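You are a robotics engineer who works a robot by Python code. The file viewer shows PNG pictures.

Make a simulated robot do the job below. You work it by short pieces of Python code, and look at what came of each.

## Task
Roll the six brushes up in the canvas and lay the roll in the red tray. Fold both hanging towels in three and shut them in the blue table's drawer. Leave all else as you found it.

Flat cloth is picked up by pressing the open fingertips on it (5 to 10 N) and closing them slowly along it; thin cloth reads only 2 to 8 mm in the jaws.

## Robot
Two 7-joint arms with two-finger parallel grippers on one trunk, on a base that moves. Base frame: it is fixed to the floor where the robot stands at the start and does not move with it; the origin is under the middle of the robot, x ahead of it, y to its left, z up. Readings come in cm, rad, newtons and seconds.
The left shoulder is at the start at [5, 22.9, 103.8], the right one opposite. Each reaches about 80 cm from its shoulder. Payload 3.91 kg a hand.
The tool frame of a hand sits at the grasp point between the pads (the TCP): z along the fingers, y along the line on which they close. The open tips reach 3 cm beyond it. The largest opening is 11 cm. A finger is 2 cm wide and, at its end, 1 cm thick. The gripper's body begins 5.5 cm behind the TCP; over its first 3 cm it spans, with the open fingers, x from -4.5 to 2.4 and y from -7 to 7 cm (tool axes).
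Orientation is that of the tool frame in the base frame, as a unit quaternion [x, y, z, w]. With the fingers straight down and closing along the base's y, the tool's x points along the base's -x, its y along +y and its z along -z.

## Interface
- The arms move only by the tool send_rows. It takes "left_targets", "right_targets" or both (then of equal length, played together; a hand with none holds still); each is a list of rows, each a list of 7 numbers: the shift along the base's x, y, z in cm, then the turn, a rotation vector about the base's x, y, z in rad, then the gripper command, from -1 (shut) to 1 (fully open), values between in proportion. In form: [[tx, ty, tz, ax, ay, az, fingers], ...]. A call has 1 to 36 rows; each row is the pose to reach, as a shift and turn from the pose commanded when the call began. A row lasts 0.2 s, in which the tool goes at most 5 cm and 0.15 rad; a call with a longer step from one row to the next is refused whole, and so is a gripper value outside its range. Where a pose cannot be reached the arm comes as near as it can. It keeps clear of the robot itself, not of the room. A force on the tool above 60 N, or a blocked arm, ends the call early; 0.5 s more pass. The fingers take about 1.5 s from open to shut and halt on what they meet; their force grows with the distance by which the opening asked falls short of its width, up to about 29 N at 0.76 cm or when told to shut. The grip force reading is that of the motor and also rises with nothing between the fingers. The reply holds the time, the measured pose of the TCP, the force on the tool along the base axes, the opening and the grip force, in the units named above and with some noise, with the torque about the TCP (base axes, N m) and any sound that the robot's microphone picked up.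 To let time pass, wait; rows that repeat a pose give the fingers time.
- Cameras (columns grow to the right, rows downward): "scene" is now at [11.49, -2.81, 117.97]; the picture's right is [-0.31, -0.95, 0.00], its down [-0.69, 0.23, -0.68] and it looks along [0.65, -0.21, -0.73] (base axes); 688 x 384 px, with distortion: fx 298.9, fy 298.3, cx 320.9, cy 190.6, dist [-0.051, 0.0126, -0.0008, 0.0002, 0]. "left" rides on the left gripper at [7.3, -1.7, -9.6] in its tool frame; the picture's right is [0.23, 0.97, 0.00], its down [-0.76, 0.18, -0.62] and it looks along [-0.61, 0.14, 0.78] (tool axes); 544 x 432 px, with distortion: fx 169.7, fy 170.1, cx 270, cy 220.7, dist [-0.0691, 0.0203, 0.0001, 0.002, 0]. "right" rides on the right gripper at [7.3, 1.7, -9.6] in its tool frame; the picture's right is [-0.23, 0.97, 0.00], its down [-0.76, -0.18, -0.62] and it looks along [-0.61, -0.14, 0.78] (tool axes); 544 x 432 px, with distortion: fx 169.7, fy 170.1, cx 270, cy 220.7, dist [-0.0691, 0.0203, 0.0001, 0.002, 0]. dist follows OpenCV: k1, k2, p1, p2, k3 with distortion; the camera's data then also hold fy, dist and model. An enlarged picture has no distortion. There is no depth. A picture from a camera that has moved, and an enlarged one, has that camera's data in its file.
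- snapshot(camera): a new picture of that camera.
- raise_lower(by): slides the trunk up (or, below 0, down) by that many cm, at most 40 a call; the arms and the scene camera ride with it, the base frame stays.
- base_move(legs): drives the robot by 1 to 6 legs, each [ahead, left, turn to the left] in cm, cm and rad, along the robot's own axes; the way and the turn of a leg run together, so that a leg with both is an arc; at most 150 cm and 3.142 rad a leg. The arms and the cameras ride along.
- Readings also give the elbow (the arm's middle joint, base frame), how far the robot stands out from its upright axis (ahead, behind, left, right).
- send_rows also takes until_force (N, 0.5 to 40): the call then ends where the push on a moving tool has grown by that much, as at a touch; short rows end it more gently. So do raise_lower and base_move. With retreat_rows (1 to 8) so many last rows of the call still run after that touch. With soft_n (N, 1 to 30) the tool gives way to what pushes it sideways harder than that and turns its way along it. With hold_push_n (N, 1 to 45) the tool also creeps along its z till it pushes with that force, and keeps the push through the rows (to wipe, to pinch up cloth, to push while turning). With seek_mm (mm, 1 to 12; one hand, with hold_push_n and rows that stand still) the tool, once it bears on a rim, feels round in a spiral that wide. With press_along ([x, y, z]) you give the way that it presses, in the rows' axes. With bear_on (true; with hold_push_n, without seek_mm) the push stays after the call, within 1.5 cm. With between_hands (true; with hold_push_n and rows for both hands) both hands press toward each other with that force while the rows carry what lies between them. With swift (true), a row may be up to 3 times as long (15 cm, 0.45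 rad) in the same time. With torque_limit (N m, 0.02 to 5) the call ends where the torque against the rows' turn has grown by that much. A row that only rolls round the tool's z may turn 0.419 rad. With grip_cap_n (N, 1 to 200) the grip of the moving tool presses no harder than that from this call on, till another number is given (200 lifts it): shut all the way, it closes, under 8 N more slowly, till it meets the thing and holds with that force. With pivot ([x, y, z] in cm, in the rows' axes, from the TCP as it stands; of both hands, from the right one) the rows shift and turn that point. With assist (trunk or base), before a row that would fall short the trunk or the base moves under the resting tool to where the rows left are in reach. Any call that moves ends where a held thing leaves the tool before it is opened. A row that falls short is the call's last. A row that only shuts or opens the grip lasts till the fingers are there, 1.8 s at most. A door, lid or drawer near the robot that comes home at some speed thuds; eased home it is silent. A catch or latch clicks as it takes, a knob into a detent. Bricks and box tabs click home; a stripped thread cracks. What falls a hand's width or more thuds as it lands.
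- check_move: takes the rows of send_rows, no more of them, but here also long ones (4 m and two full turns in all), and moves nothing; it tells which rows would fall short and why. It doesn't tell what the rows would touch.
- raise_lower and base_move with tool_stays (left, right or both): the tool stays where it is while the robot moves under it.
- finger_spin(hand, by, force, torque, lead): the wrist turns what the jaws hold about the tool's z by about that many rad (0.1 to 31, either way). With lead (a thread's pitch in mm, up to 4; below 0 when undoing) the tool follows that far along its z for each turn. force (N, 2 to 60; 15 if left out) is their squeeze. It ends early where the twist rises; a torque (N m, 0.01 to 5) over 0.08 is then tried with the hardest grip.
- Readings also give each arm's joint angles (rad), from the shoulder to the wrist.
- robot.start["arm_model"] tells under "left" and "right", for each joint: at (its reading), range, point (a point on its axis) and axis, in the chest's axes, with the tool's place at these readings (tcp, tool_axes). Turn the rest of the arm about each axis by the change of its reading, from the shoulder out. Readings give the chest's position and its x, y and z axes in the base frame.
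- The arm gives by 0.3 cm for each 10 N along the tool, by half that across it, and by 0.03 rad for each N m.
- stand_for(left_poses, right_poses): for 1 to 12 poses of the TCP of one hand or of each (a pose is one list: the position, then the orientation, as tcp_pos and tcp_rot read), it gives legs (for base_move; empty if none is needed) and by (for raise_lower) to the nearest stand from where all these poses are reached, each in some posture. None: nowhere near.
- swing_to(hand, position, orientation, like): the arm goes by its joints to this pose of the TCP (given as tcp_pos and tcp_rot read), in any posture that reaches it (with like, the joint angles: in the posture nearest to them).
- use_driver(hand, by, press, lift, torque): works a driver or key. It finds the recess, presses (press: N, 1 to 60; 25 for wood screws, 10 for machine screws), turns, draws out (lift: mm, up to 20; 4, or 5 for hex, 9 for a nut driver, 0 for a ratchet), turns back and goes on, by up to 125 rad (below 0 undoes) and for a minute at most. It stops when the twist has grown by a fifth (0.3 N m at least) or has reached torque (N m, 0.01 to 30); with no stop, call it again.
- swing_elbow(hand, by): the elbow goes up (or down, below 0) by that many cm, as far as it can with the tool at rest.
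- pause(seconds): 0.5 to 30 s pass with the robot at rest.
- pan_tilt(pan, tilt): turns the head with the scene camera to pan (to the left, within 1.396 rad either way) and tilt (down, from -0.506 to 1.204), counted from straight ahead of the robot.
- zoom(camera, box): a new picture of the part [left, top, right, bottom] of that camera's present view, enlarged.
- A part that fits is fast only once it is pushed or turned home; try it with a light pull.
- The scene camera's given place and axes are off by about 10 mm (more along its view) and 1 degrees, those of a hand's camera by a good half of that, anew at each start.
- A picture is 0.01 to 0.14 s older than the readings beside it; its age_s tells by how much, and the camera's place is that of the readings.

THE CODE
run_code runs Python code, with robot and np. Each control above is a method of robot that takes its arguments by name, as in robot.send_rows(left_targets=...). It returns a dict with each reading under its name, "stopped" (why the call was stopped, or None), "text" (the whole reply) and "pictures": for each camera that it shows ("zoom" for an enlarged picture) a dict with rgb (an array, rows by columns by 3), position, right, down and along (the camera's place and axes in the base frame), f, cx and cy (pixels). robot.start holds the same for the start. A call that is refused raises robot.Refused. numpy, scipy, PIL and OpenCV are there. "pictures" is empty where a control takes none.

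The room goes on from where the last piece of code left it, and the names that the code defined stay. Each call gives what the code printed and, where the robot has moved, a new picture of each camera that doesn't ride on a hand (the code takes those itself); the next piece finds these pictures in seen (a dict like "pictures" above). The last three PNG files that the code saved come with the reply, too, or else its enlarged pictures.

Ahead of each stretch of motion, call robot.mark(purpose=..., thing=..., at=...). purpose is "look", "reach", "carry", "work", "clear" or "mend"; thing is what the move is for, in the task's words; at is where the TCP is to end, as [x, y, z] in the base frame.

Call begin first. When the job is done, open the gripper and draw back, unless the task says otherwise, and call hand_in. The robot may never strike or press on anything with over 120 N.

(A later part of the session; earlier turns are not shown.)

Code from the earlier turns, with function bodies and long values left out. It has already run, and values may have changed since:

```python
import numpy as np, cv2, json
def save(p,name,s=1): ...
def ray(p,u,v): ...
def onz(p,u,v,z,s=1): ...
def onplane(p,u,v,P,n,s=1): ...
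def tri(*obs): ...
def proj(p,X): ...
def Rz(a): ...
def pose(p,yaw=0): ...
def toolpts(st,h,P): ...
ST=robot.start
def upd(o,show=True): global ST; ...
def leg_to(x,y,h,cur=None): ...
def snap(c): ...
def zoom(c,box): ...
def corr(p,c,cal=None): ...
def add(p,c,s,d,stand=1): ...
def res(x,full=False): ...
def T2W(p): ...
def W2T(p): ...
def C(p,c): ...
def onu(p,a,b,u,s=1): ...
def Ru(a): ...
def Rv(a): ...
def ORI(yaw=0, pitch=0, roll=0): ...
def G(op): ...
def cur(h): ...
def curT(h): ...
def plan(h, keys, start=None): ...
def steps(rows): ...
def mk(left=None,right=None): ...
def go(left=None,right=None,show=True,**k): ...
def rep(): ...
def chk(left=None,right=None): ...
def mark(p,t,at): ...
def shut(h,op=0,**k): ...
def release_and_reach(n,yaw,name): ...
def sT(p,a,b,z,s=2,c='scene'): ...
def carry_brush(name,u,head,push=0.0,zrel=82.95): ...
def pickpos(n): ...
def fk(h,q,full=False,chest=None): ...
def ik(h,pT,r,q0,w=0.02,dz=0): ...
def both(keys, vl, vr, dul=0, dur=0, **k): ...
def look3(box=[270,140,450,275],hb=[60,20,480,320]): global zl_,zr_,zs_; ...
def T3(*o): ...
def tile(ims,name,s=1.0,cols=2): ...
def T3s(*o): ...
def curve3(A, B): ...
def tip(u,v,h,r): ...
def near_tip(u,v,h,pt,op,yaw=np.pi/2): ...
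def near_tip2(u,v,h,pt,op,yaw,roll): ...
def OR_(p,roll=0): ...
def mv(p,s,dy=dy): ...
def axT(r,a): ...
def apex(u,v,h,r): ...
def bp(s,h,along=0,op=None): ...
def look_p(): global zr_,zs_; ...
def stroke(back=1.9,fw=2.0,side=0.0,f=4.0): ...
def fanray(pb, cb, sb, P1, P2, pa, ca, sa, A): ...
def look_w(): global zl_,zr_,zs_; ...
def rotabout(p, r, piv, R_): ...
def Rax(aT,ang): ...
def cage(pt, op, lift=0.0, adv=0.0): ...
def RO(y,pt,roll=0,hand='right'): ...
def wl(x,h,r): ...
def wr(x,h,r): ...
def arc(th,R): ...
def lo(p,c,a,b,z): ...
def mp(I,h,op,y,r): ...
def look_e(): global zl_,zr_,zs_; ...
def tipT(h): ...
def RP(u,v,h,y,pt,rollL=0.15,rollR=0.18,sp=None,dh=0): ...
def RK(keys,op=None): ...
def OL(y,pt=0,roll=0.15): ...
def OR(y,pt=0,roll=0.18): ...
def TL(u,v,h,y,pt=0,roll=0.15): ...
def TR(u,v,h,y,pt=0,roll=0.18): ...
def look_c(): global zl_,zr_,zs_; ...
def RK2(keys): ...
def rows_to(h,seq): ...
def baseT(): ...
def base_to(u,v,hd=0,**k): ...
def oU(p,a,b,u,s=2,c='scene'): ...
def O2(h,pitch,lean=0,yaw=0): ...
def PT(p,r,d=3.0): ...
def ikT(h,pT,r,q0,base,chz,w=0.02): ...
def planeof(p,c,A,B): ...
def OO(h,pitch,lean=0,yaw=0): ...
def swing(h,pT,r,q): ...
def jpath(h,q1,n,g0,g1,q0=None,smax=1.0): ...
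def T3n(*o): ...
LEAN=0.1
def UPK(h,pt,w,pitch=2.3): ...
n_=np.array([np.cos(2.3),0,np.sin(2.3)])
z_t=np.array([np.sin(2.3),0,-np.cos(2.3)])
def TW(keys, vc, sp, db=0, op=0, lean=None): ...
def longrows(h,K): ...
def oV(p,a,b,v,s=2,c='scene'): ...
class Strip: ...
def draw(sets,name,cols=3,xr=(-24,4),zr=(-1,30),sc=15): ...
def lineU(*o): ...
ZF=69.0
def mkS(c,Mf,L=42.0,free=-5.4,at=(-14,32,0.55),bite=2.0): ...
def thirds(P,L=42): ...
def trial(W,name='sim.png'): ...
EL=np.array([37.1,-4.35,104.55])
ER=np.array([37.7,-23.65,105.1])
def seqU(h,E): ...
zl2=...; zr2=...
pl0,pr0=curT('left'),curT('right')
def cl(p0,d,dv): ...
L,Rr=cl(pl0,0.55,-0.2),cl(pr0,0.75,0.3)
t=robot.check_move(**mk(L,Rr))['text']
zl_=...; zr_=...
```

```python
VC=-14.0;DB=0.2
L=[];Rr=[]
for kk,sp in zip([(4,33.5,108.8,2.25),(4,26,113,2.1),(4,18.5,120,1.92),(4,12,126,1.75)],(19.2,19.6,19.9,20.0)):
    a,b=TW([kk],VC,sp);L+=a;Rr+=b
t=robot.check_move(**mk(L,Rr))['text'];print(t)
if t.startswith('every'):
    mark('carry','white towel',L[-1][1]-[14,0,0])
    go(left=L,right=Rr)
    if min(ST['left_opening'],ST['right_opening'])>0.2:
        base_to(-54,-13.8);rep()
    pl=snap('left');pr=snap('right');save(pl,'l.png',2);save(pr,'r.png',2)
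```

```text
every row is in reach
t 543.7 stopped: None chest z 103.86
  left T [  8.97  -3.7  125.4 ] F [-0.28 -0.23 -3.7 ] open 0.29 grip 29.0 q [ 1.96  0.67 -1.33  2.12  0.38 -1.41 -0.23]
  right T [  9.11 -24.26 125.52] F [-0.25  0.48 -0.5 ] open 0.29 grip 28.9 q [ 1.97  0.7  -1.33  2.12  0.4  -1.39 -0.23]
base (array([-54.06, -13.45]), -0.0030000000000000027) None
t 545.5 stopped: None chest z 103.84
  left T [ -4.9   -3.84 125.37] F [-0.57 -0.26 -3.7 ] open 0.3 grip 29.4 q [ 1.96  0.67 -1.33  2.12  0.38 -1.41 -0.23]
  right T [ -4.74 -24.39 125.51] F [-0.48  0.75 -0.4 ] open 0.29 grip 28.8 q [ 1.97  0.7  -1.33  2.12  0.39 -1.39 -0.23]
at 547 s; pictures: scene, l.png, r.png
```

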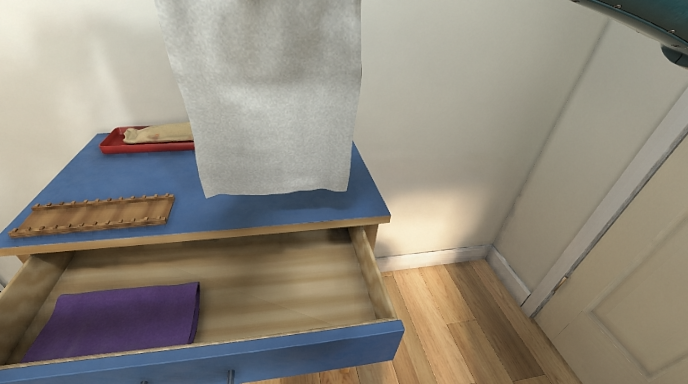

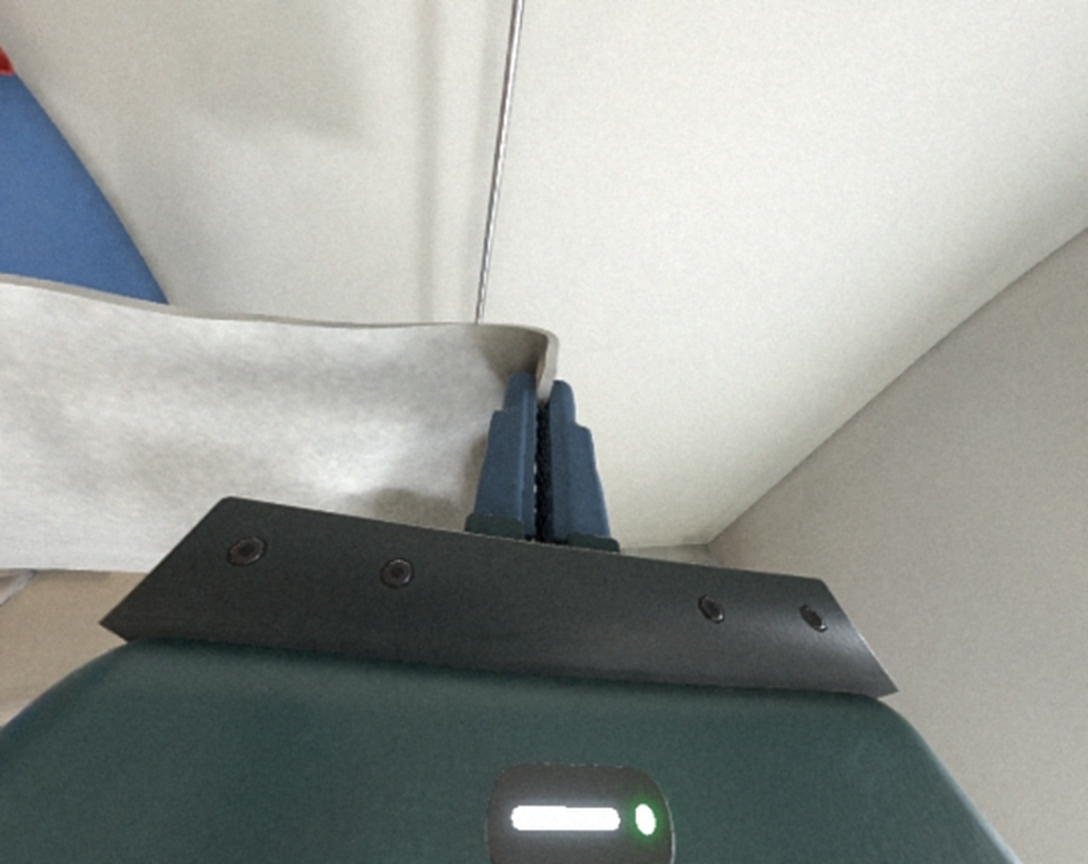

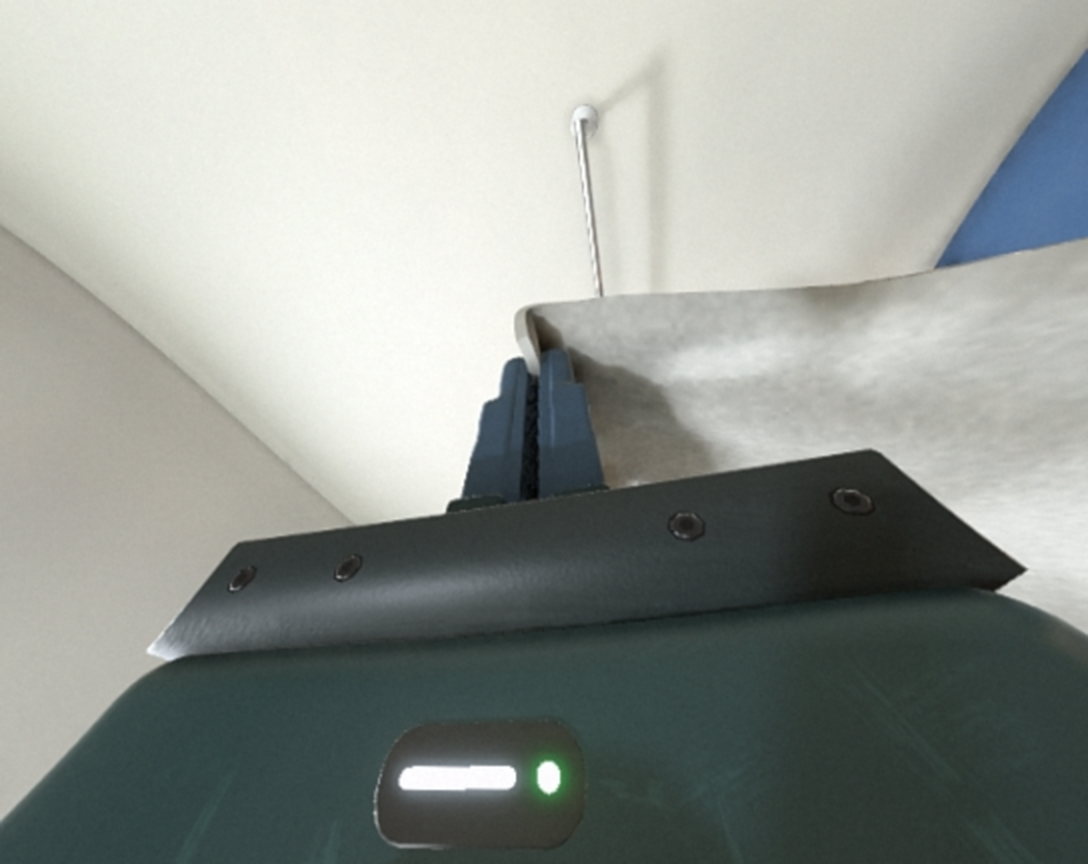

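```python
VC=-14.3;SPT=20.1;DB=0.2
k=[(5,-4.2,123,1.45),(5,-4.2,117,1.05),(5,-2.8,ZF+42.4,0.66)]
L,Rr=TW(k,VC,SPT)
t=robot.check_move(**mk(L,Rr))['text'];print(t)
if t.startswith('every'):
    mark('work','white towel',L[-1][1])
    go(left=L,right=Rr)
    pl=snap('left');pr=snap('right');ps=snap('scene');save(pl,'l.png',2);save(pr,'r.png',2);save(ps,'s.png',2)
```

```text
every row is in reach
t 554.1 stopped: None chest z 103.77
  left T [ -4.6   -3.99 113.85] F [ 0.04 -0.4  -1.9 ] open 0.29 grip 28.8 q [ 1.93  0.53 -1.2   1.71  1.39 -1.73 -0.45]
  right T [ -4.48 -24.73 113.63] F [-0.14  0.39 -0.4 ] open 0.27 grip 28.6 q [ 1.94  0.57 -1.22  1.73  1.4  -1.71 -0.47]
at 555 s; pictures: scene, l.png, r.png, s.png
```

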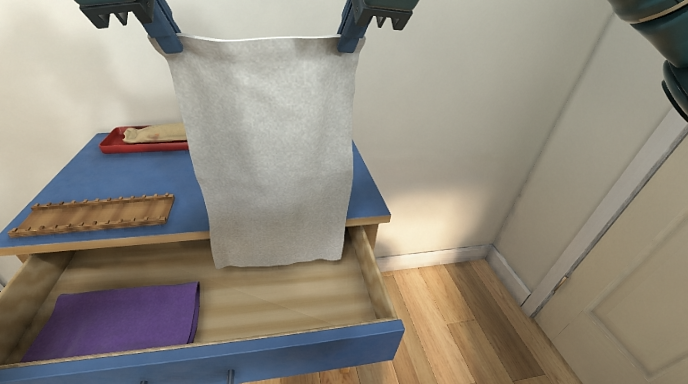

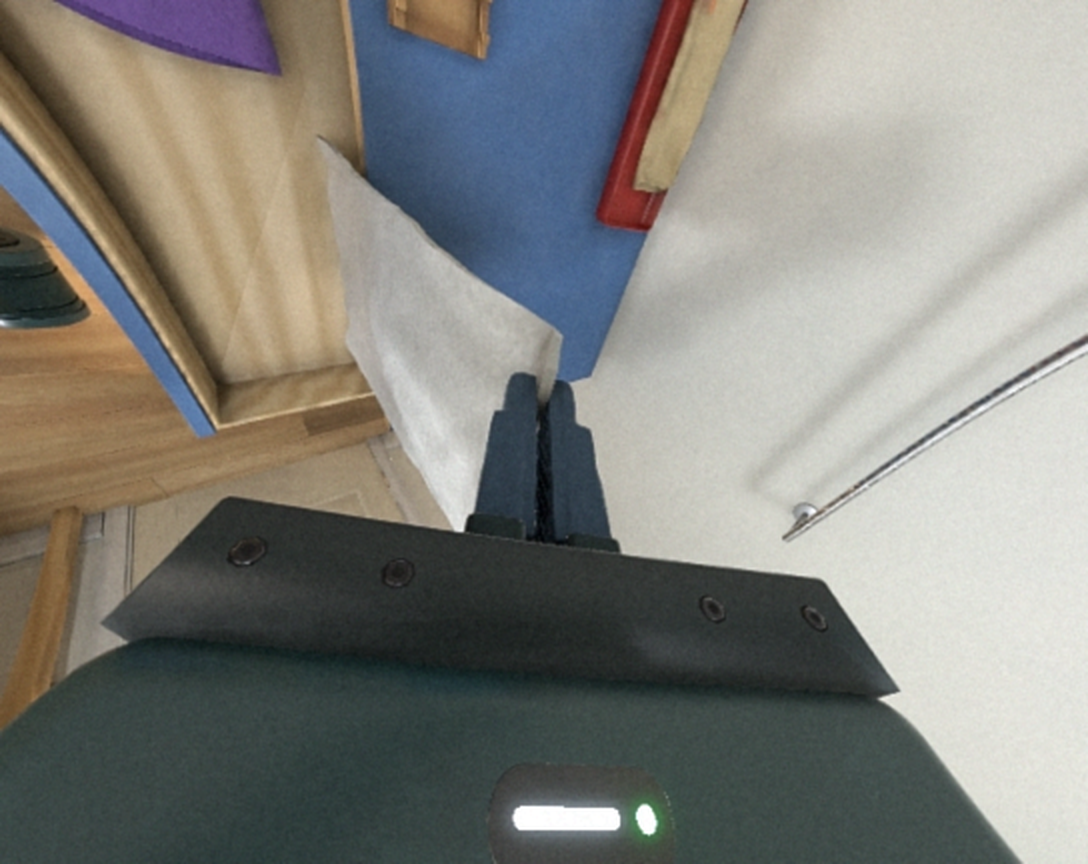

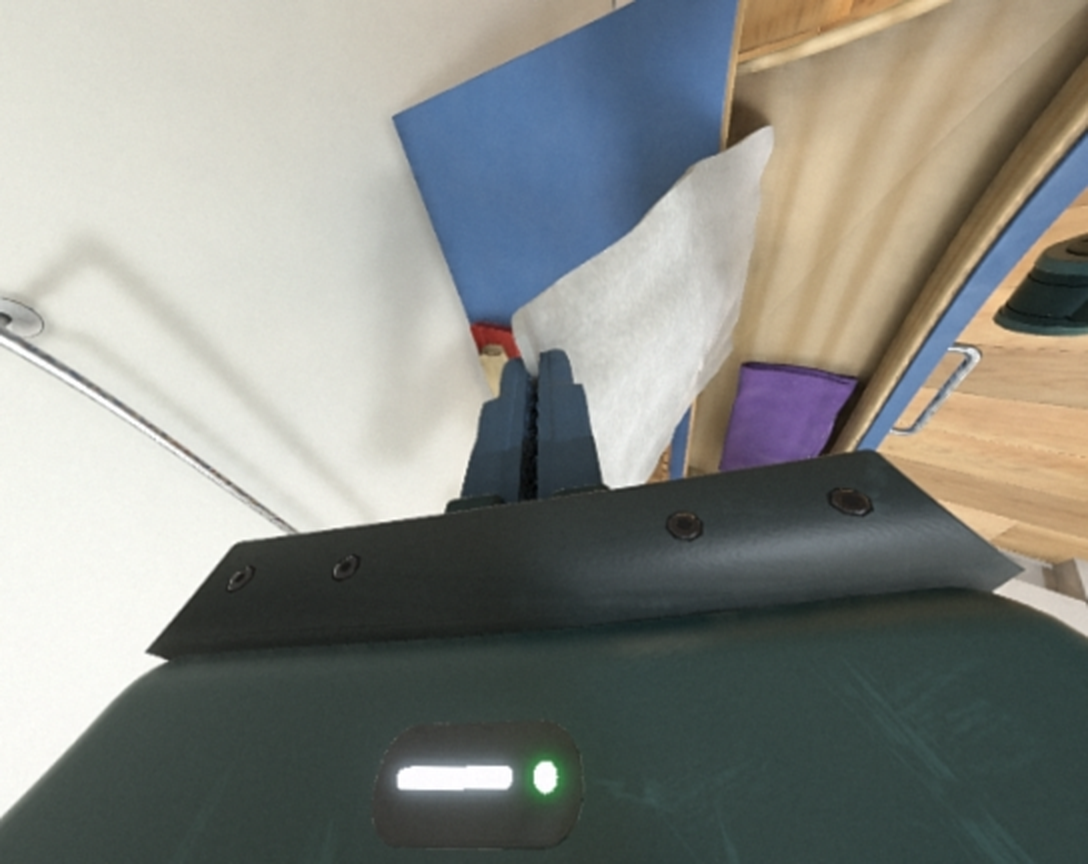

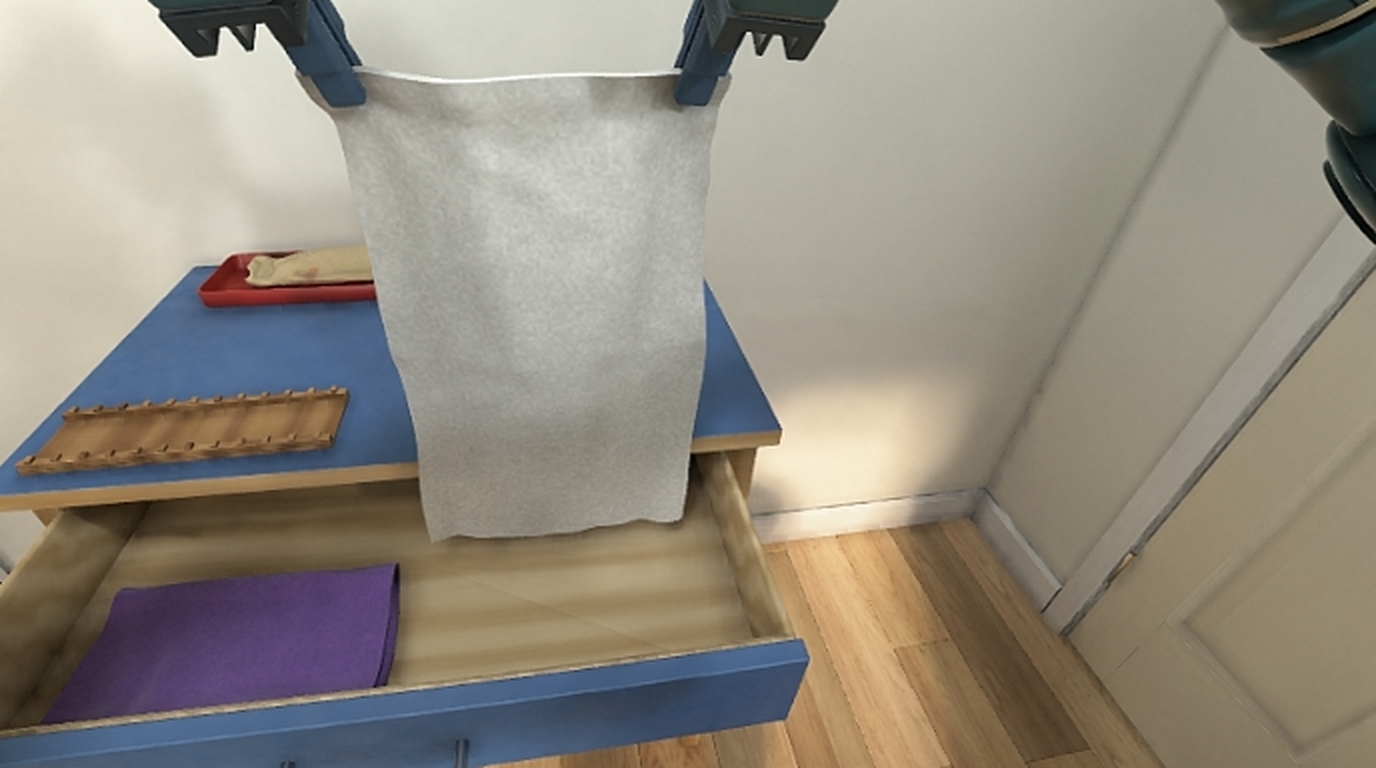

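```python
print('free L',T3n((pl,'left',317,136),(ps,'scene',432,542)))
print('free R',T3n((pr,'right',771,126),(ps,'scene',681,520)))
print('tips',tipT('left'),tipT('right'))
print('inner corner',T3n((pl,'left',221,425),(ps,'scene',790,637)),'table corner',sT(ps,779,429,79.5))
print('purple far R',T3n((pl,'left',281,75),(ps,'scene',398,564)))
```

```text
free L (array([-2.43, -1.74, 71.16]), [0.29, 0.29])
free R (array([ -2.33, -26.45,  70.24]), [0.06, 0.06])
tips [ -2.78  -4.29 111.49] [ -2.64 -24.44 111.28]
inner corner (array([-19.58, -30.96,  76.25]), [0.02, 0.02]) table corner [  0.28 -36.34  79.5 ]
purple far R (array([-4.11,  1.66, 70.22]), [0.03, 0.03])
at 555 s; pictures: none, as the robot has not moved
```

```python
DB=-0.4
k=[(3,-3.1,ZF+40.5,0.62),(3,-6.2,ZF+38.9,0.6),(6,-13.4,ZF+32.0,0.55)]
L,Rr=TW(k,VC,SPT)
t=robot.check_move(**mk(L,Rr))['text'];print(t)
if t.startswith('every'):
    go(left=L,right=Rr)
    zl_=zoom('left',[60,0,340,224]);zr_=zoom('right',[210,0,490,224]);zs_=zoom('scene',[130,150,400,350]);save(zl_,'l.png',2);save(zr_,'r.png',2);save(zs_,'s.png',2)
```

```text
every row is in reach
t 559.2 stopped: None chest z 103.86
  left T [-14.85  -3.96 103.43] F [ 0.14 -0.39 -1.5 ] open 0.29 grip 28.7 q [ 1.8   0.65 -1.21  2.2   1.46 -1.75 -0.08]
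  right T [-15.14 -24.62 103.71] F [ 0.12  0.72 -0.3 ] open 0.27 grip 28.7 q [ 1.83  0.71 -1.23  2.21  1.5  -1.72 -0.1 ]
at 561 s; pictures: scene, l.png, r.png, s.png
```

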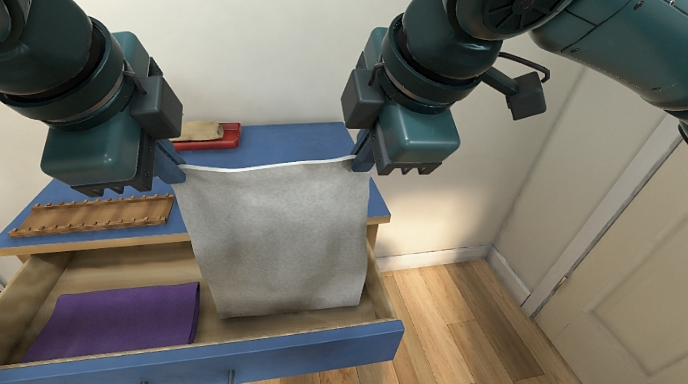

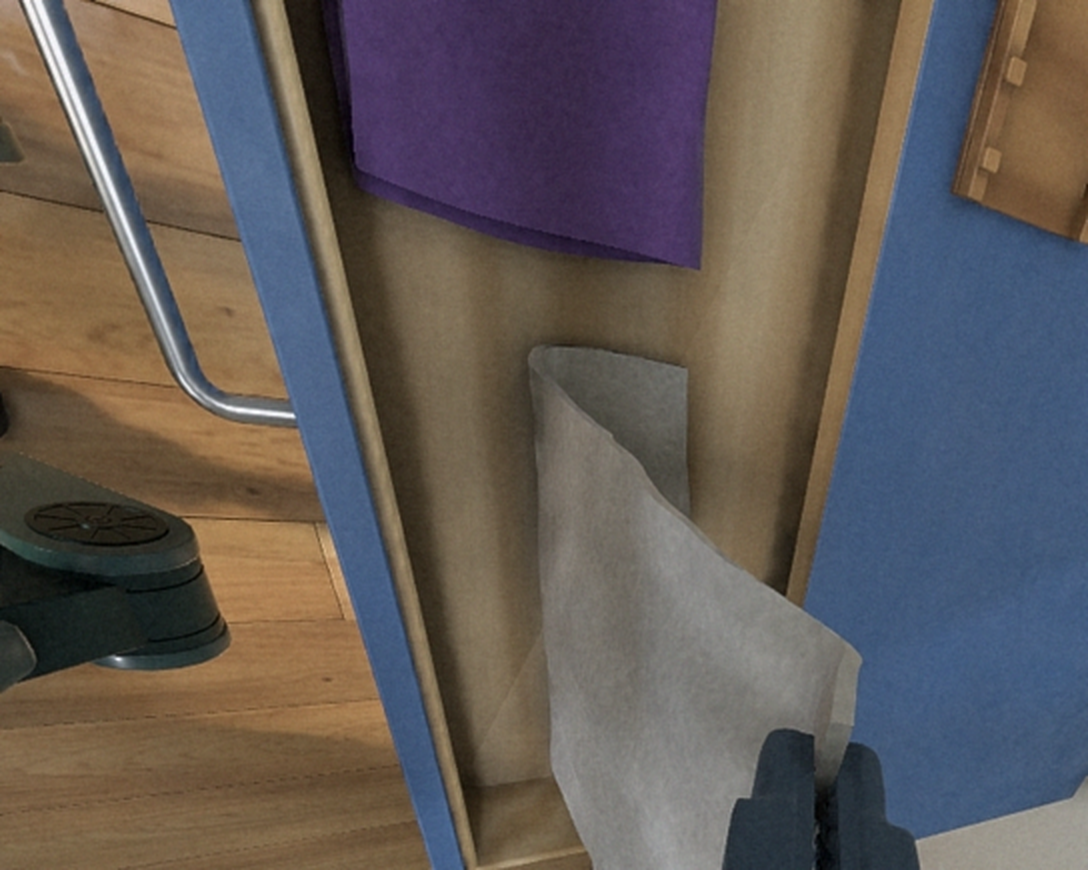

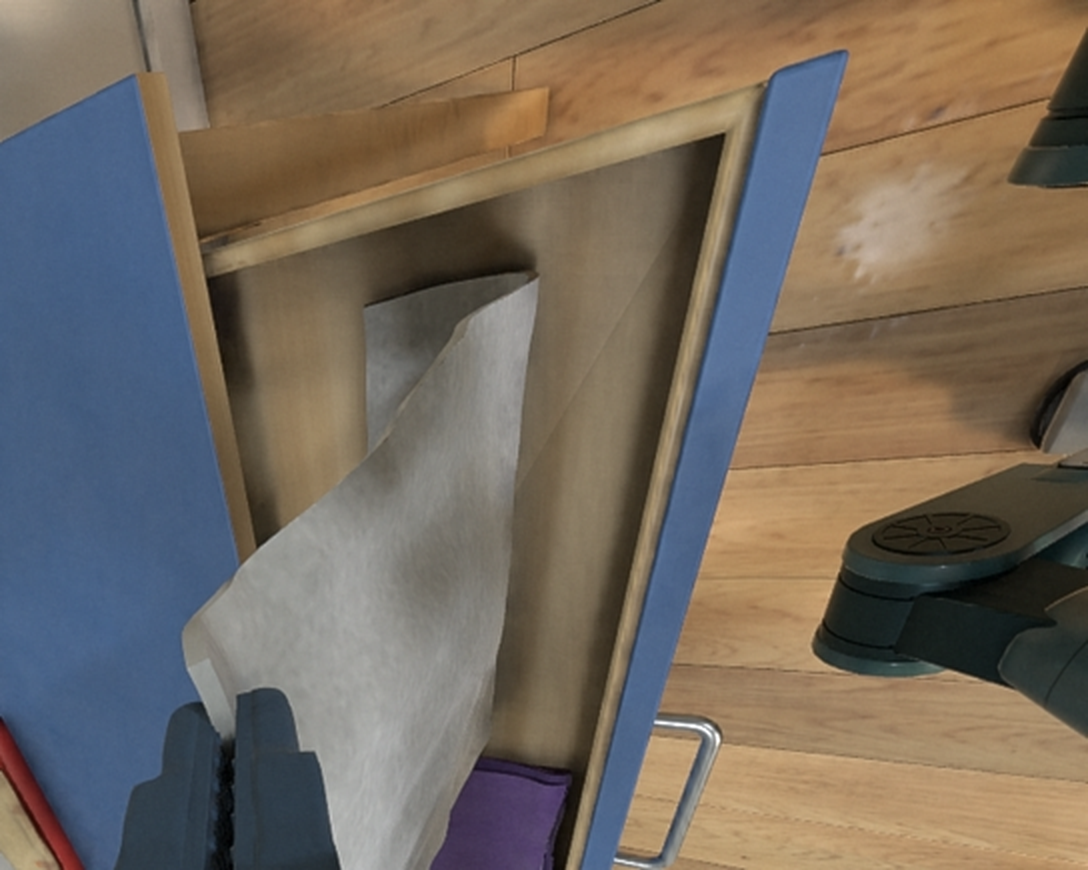

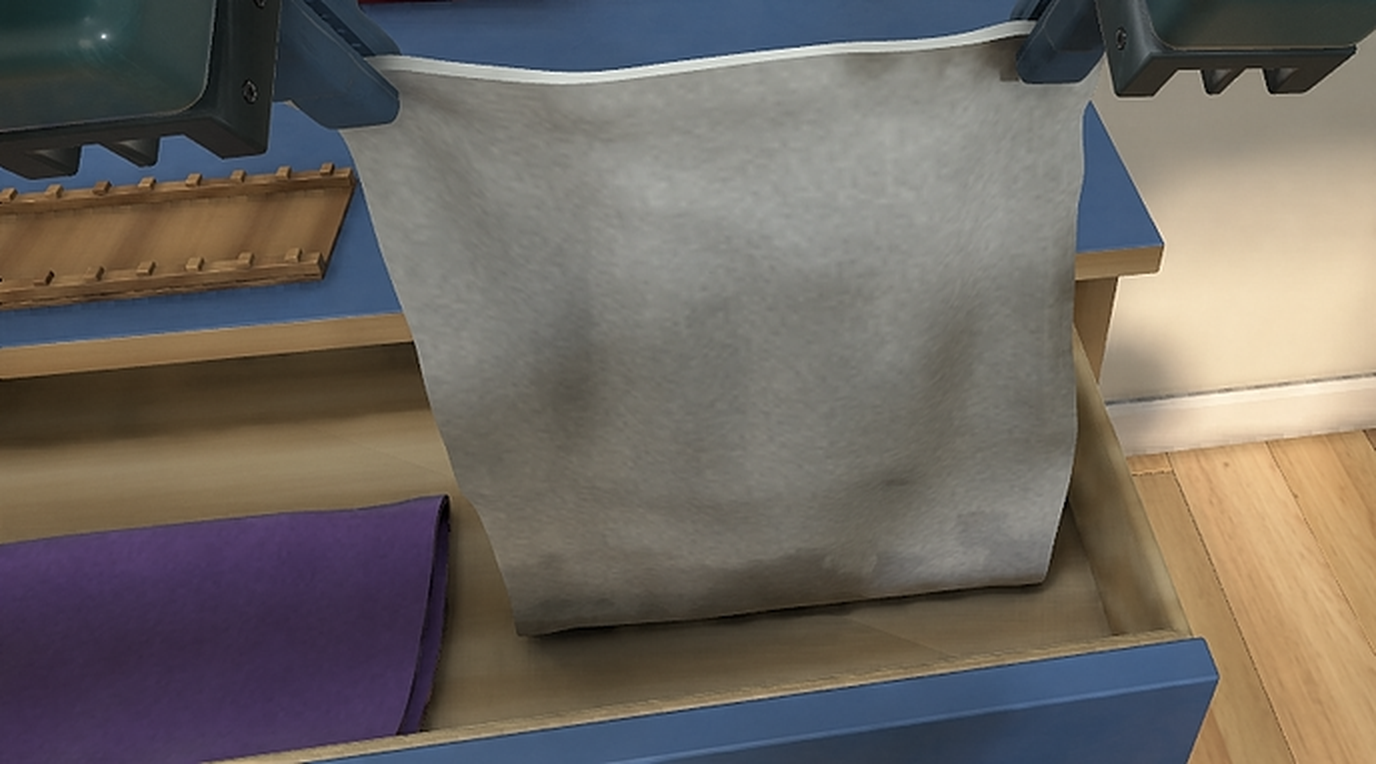

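```python
print('foot L',T3n((zl_,'left',531,355),(zs_,'scene',519,634)),'foot R',T3n((zr_,'right',536,276),(zs_,'scene',1043,581)))
print('free L',sT(zl_,687,369,69.2,c='left'),'free R',sT(zr_,364,307,69.2,c='right'))
print('inner top',sT(zr_,725,133,76.5,c='right'),sT(zl_,476,865,76.5,c='left'),sT(zl_,283,5,76.5,c='left'))
```

```text
foot L (array([-12.41,  -2.99,  70.68]), [0.07, 0.07]) foot R (array([-13.06, -27.47,  70.44]), [0.03, 0.03])
free L [-3.98 -2.73 69.2 ] free R [ -4.46 -27.64  69.2 ]
inner top [-19.48 -30.56  76.5 ] [-19.54 -30.45  76.5 ] [-19.4    5.02  76.5 ]
at 561 s; pictures: none, as the robot has not moved
```

```python
VC=-14.9;DB=-0.3
k=[(3,-16.25,ZF+28.1,0.5),(4,-12.45,ZF+24.9,0.45),(4,-7.95,ZF+19.7,0.4),(3,-5.05,ZF+16.0,0.33)]
L,Rr=TW(k,VC,SPT)
t=robot.check_move(**mk(L,Rr))['text'];print(t)
if t.startswith('every'):
    mark('work','white towel',L[-1][1])
    go(left=L,right=Rr)
    zl_=zoom('left',[60,20,340,244]);zr_=zoom('right',[210,0,490,224]);zs_=zoom('scene',[130,150,400,350]);save(zl_,'l.png',2);save(zr_,'r.png',2);save(zs_,'s.png',2)
```

```text
every row is in reach
t 564.1 stopped: None chest z 103.9
  left T [-5.99 -4.52 87.62] F [ 0.14 -0.39 -1.  ] open 0.29 grip 29.2 q [ 1.5   0.61 -1.43  1.89  1.26 -1.49 -0.31]
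  right T [ -6.01 -25.21  87.95] F [ 0.06  0.41 -0.3 ] open 0.27 grip 28.9 q [ 1.52  0.69 -1.45  1.92  1.29 -1.46 -0.36]
at 565 s; pictures: scene, l.png, r.png, s.png
```

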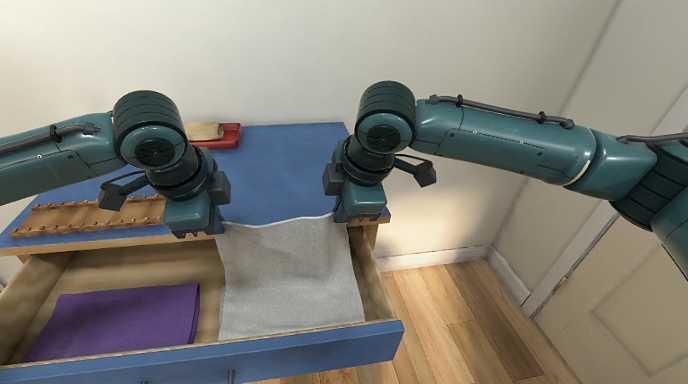

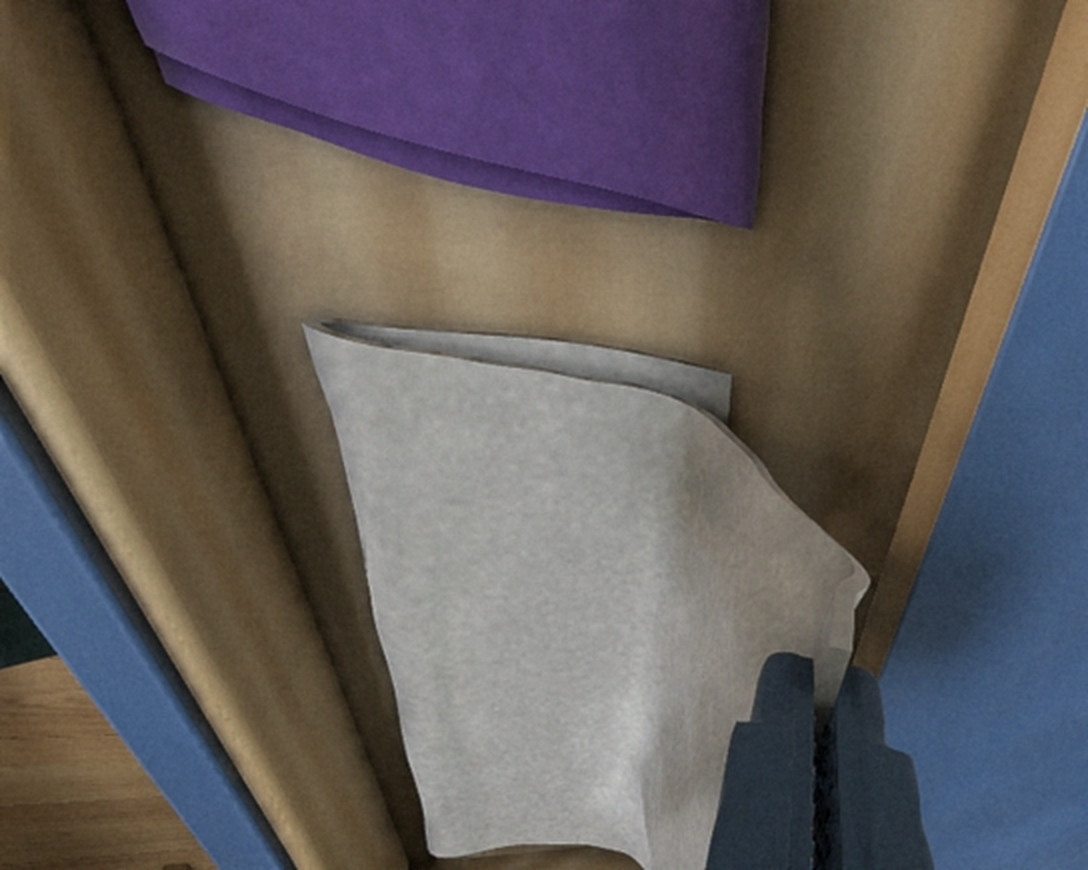

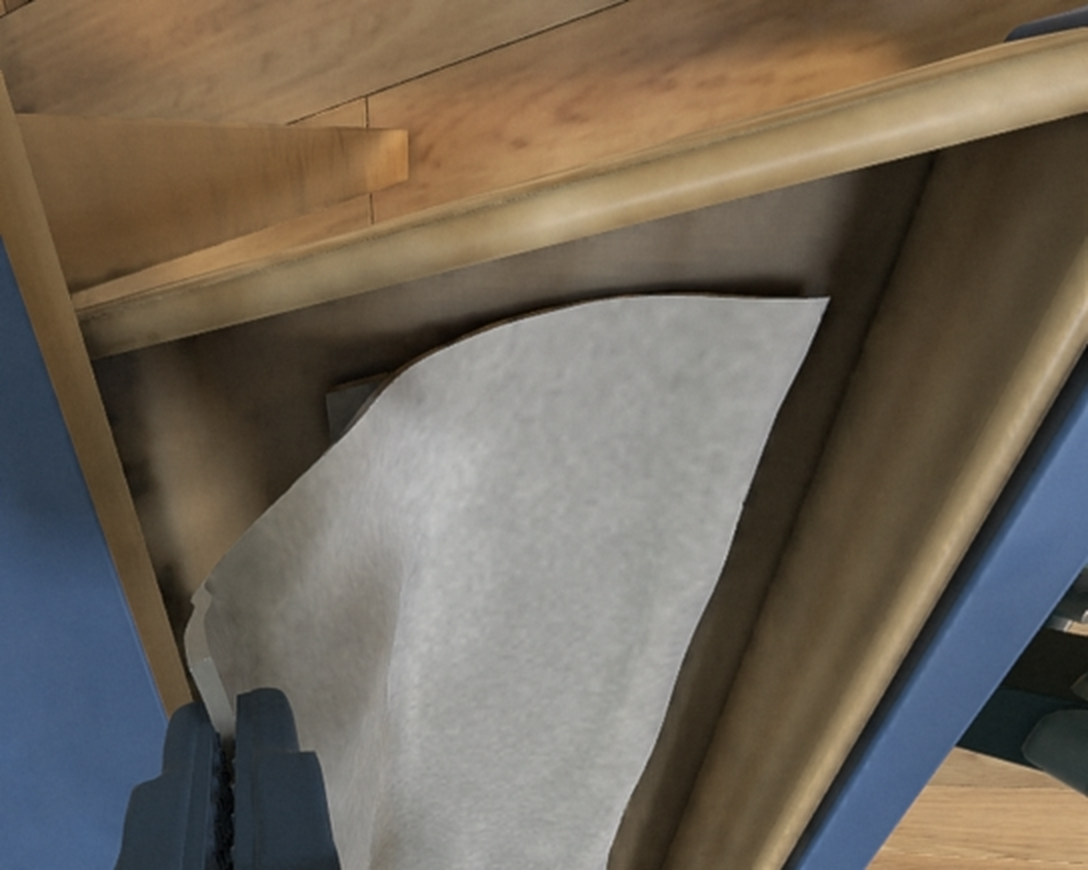

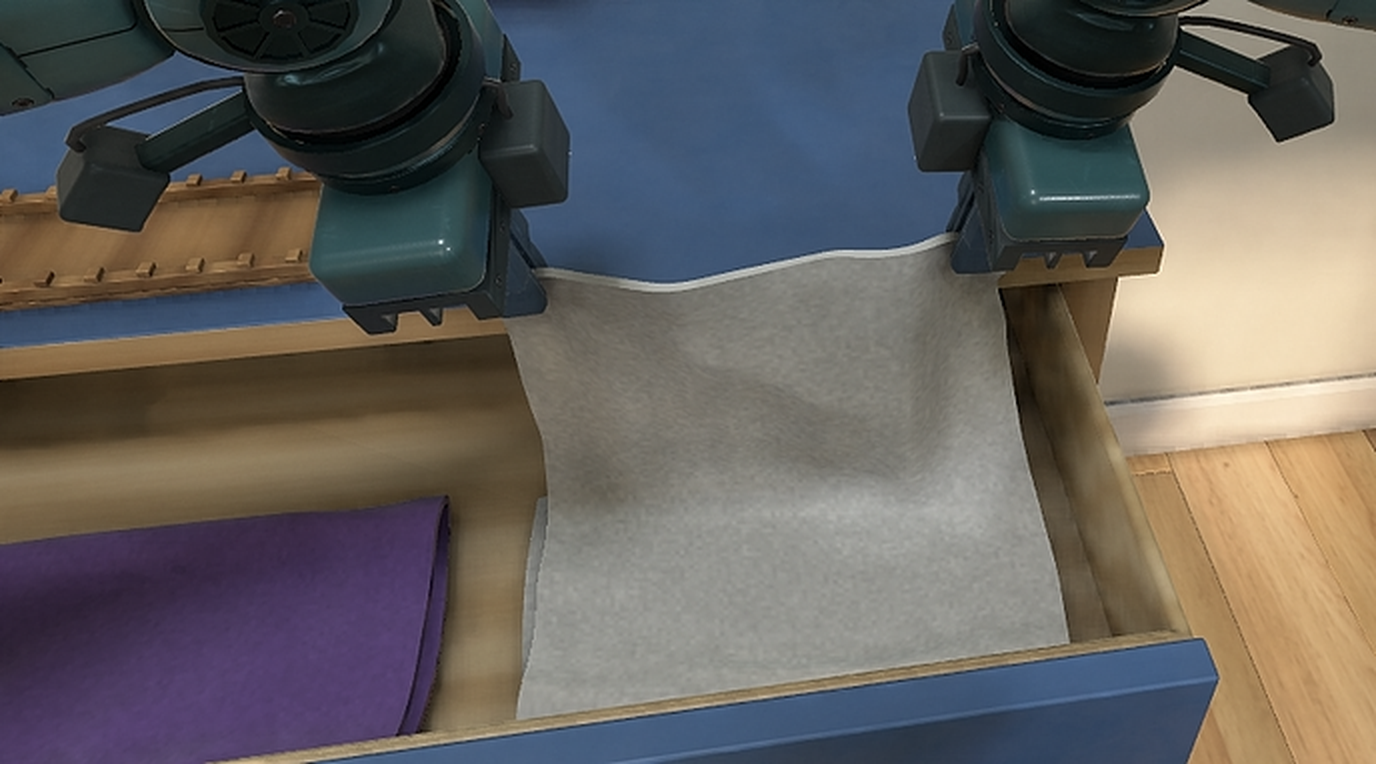

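```python
rep()
print(VC,SPT,DB,LEAN,ZF)
print(tipT('left'),tipT('right'))
p=snap('scene'); save(p,'s.png',2)
pl=snap('left'); save(pl,'l.png',2)
pr=snap('right'); save(pr,'r.png',2)
```

```text
t 564.1 stopped: None chest z 103.9
  left T [-5.99 -4.52 87.62] F [ 0.14 -0.39 -1.  ] open 0.29 grip 29.2 q [ 1.5   0.61 -1.43  1.89  1.26 -1.49 -0.31]
  right T [ -6.01 -25.21  87.95] F [ 0.06  0.41 -0.3 ] open 0.27 grip 28.9 q [ 1.52  0.69 -1.45  1.92  1.29 -1.46 -0.36]
-14.9 20.1 -0.3 0.1 69.0
[-5.02 -4.82 84.8 ] [ -5.03 -24.9   85.13]
at 565 s; pictures: s.png, l.png, r.png
```

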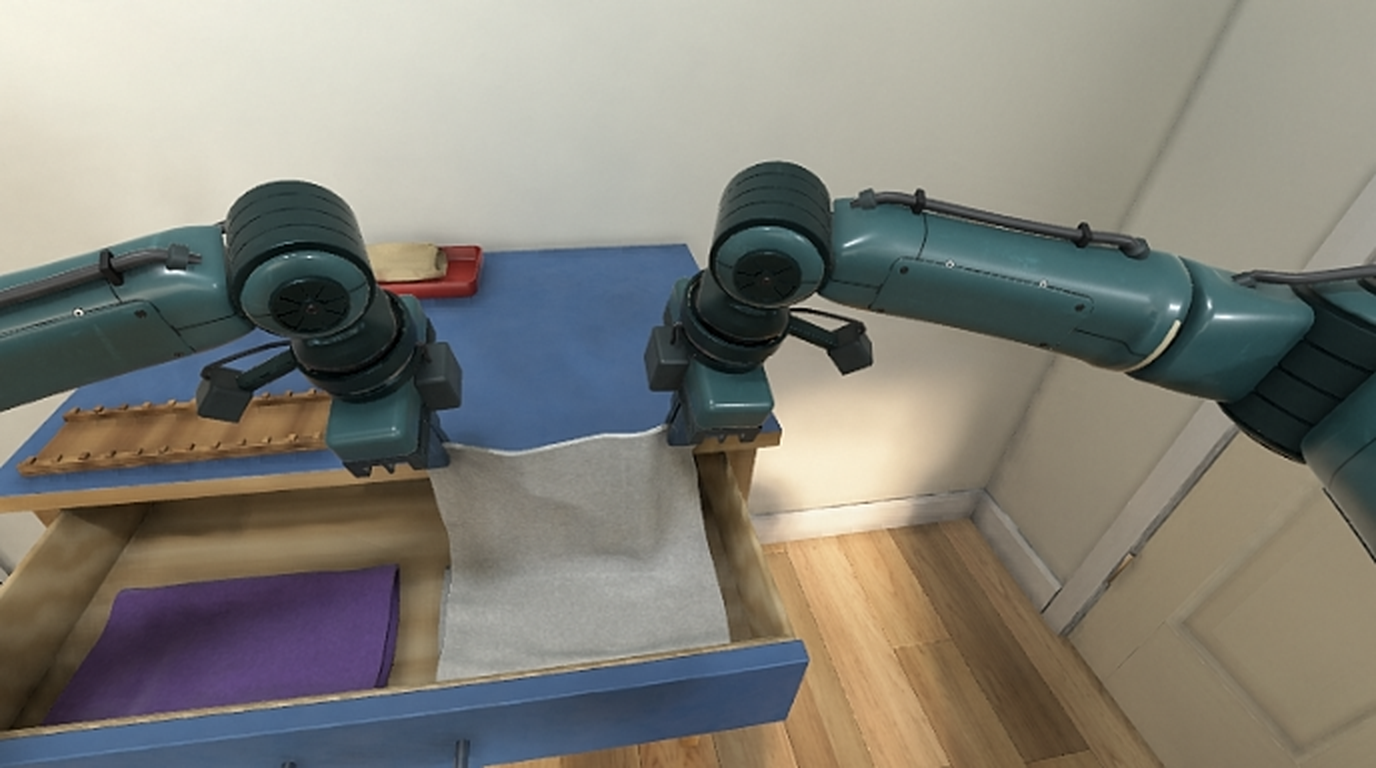

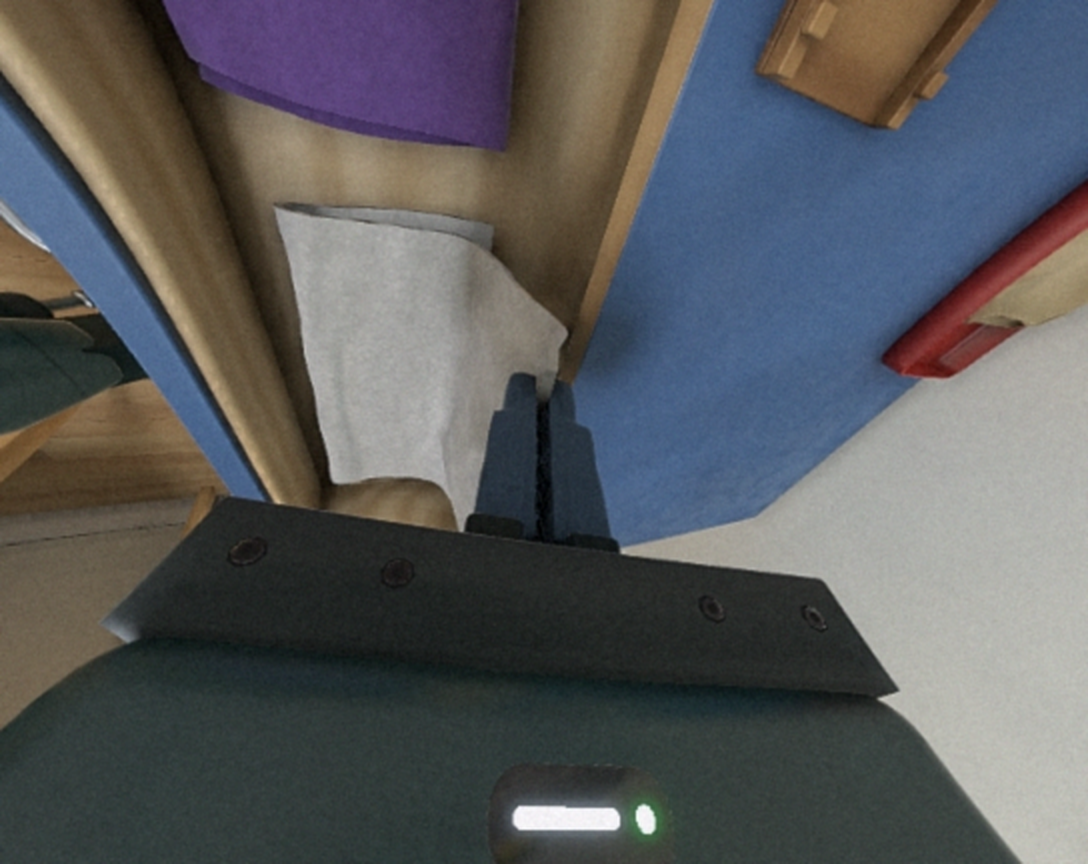

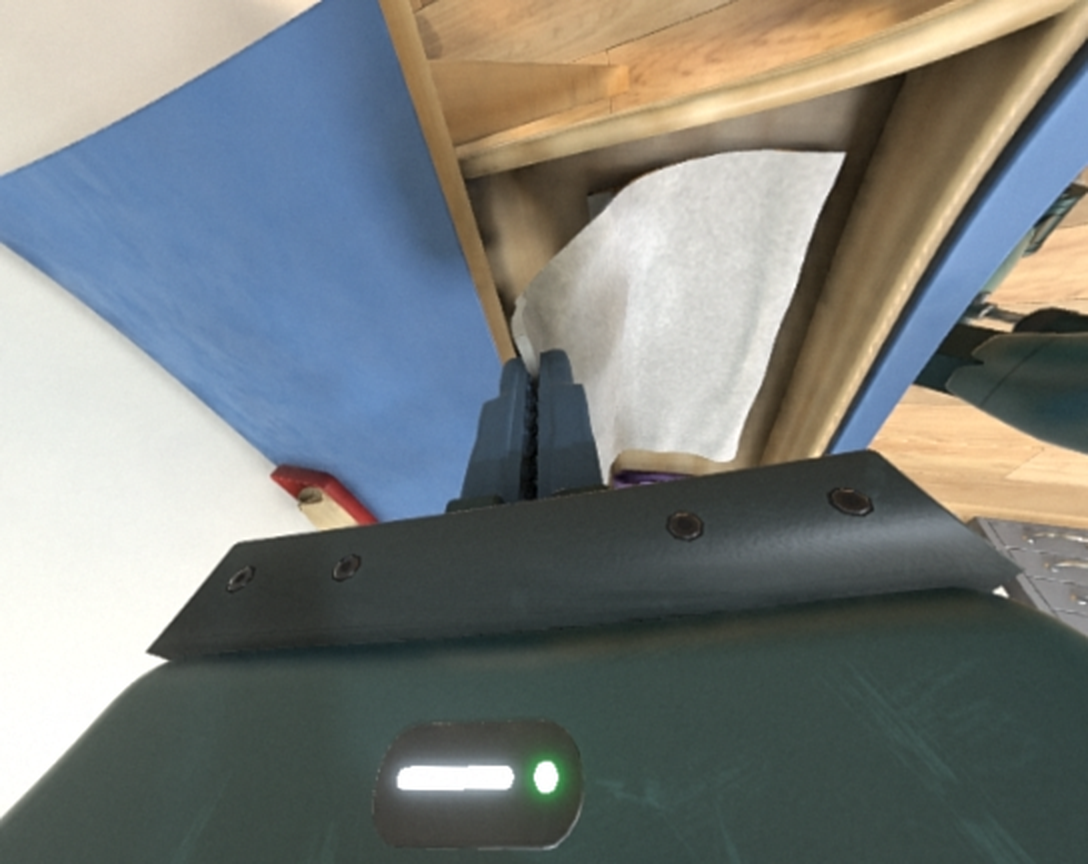

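```python
print('near fold L',sT(pl,275,205,ZF+0.8,c='left').round(1),' R',sT(pr,844,153,ZF+0.8,c='right').round(1))
print('free corner L',sT(pl,493,227,ZF+0.2,c='left').round(1),' R',sT(pr,588,196,ZF+0.2,c='right').round(1))
print('tri near L',T3n((pl,'left',275,205),(pr,'right',738,460)))
print('tri near R',T3n((pl,'left',331,483),(pr,'right',844,153)))
VC=-14.7
L,Rr=TW([(3,-3.65,ZF+13.8,0.3),(3,-7.15,ZF+11.3,0.3),(4,-12.1,ZF+6.8,0.25),(2,-14.1,ZF+4.7,0.22)],VC,SPT)
print(robot.check_move(**mk(L,Rr))['text'][:300])
```

```text
near fold L [-16.5  -3.2  69.8]  R [-17.7 -27.8  69.8]
free corner L [-3.9 -2.9 69.2]  R [ -4.3 -27.8  69.2]
tri near L (array([-16.8 ,  -3.34,  69.48]), [0.17, 0.17])
tri near R (array([-17.79, -27.85,  70.22]), [0.17, 0.17])
every row is in reach
at 565 s; pictures: scene
```

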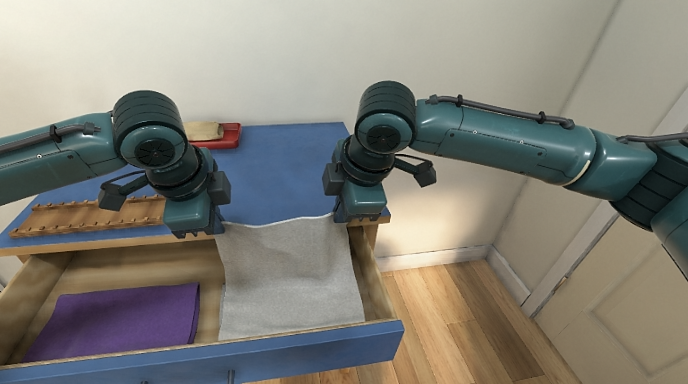

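```python
mark('work','white towel',[-14.8,-14.7,ZF+7.6])
o=go(L,Rr)
pl=snap('left'); save(pl,'l.png',2)
pr=snap('right'); save(pr,'r.png',2)
p=snap('scene'); save(p,'s.png',2)
print(tipT('left'),tipT('right'))
```

```text
t 567.5 stopped: None chest z 103.93
  left T [-14.71  -4.41  76.52] F [ 0.27 -0.67 -1.  ] open 0.29 grip 28.7 q [ 1.29  0.67 -1.57  2.1   1.08 -1.41 -0.12]
  right T [-14.79 -25.12  76.81] F [0.25 0.43 0.1 ] open 0.27 grip 29.1 q [ 1.29  0.75 -1.57  2.13  1.1  -1.38 -0.17]
[-14.06  -4.69  73.6 ] [-14.14 -24.82  73.9 ]
at 568 s; pictures: scene, l.png, r.png, s.png
```

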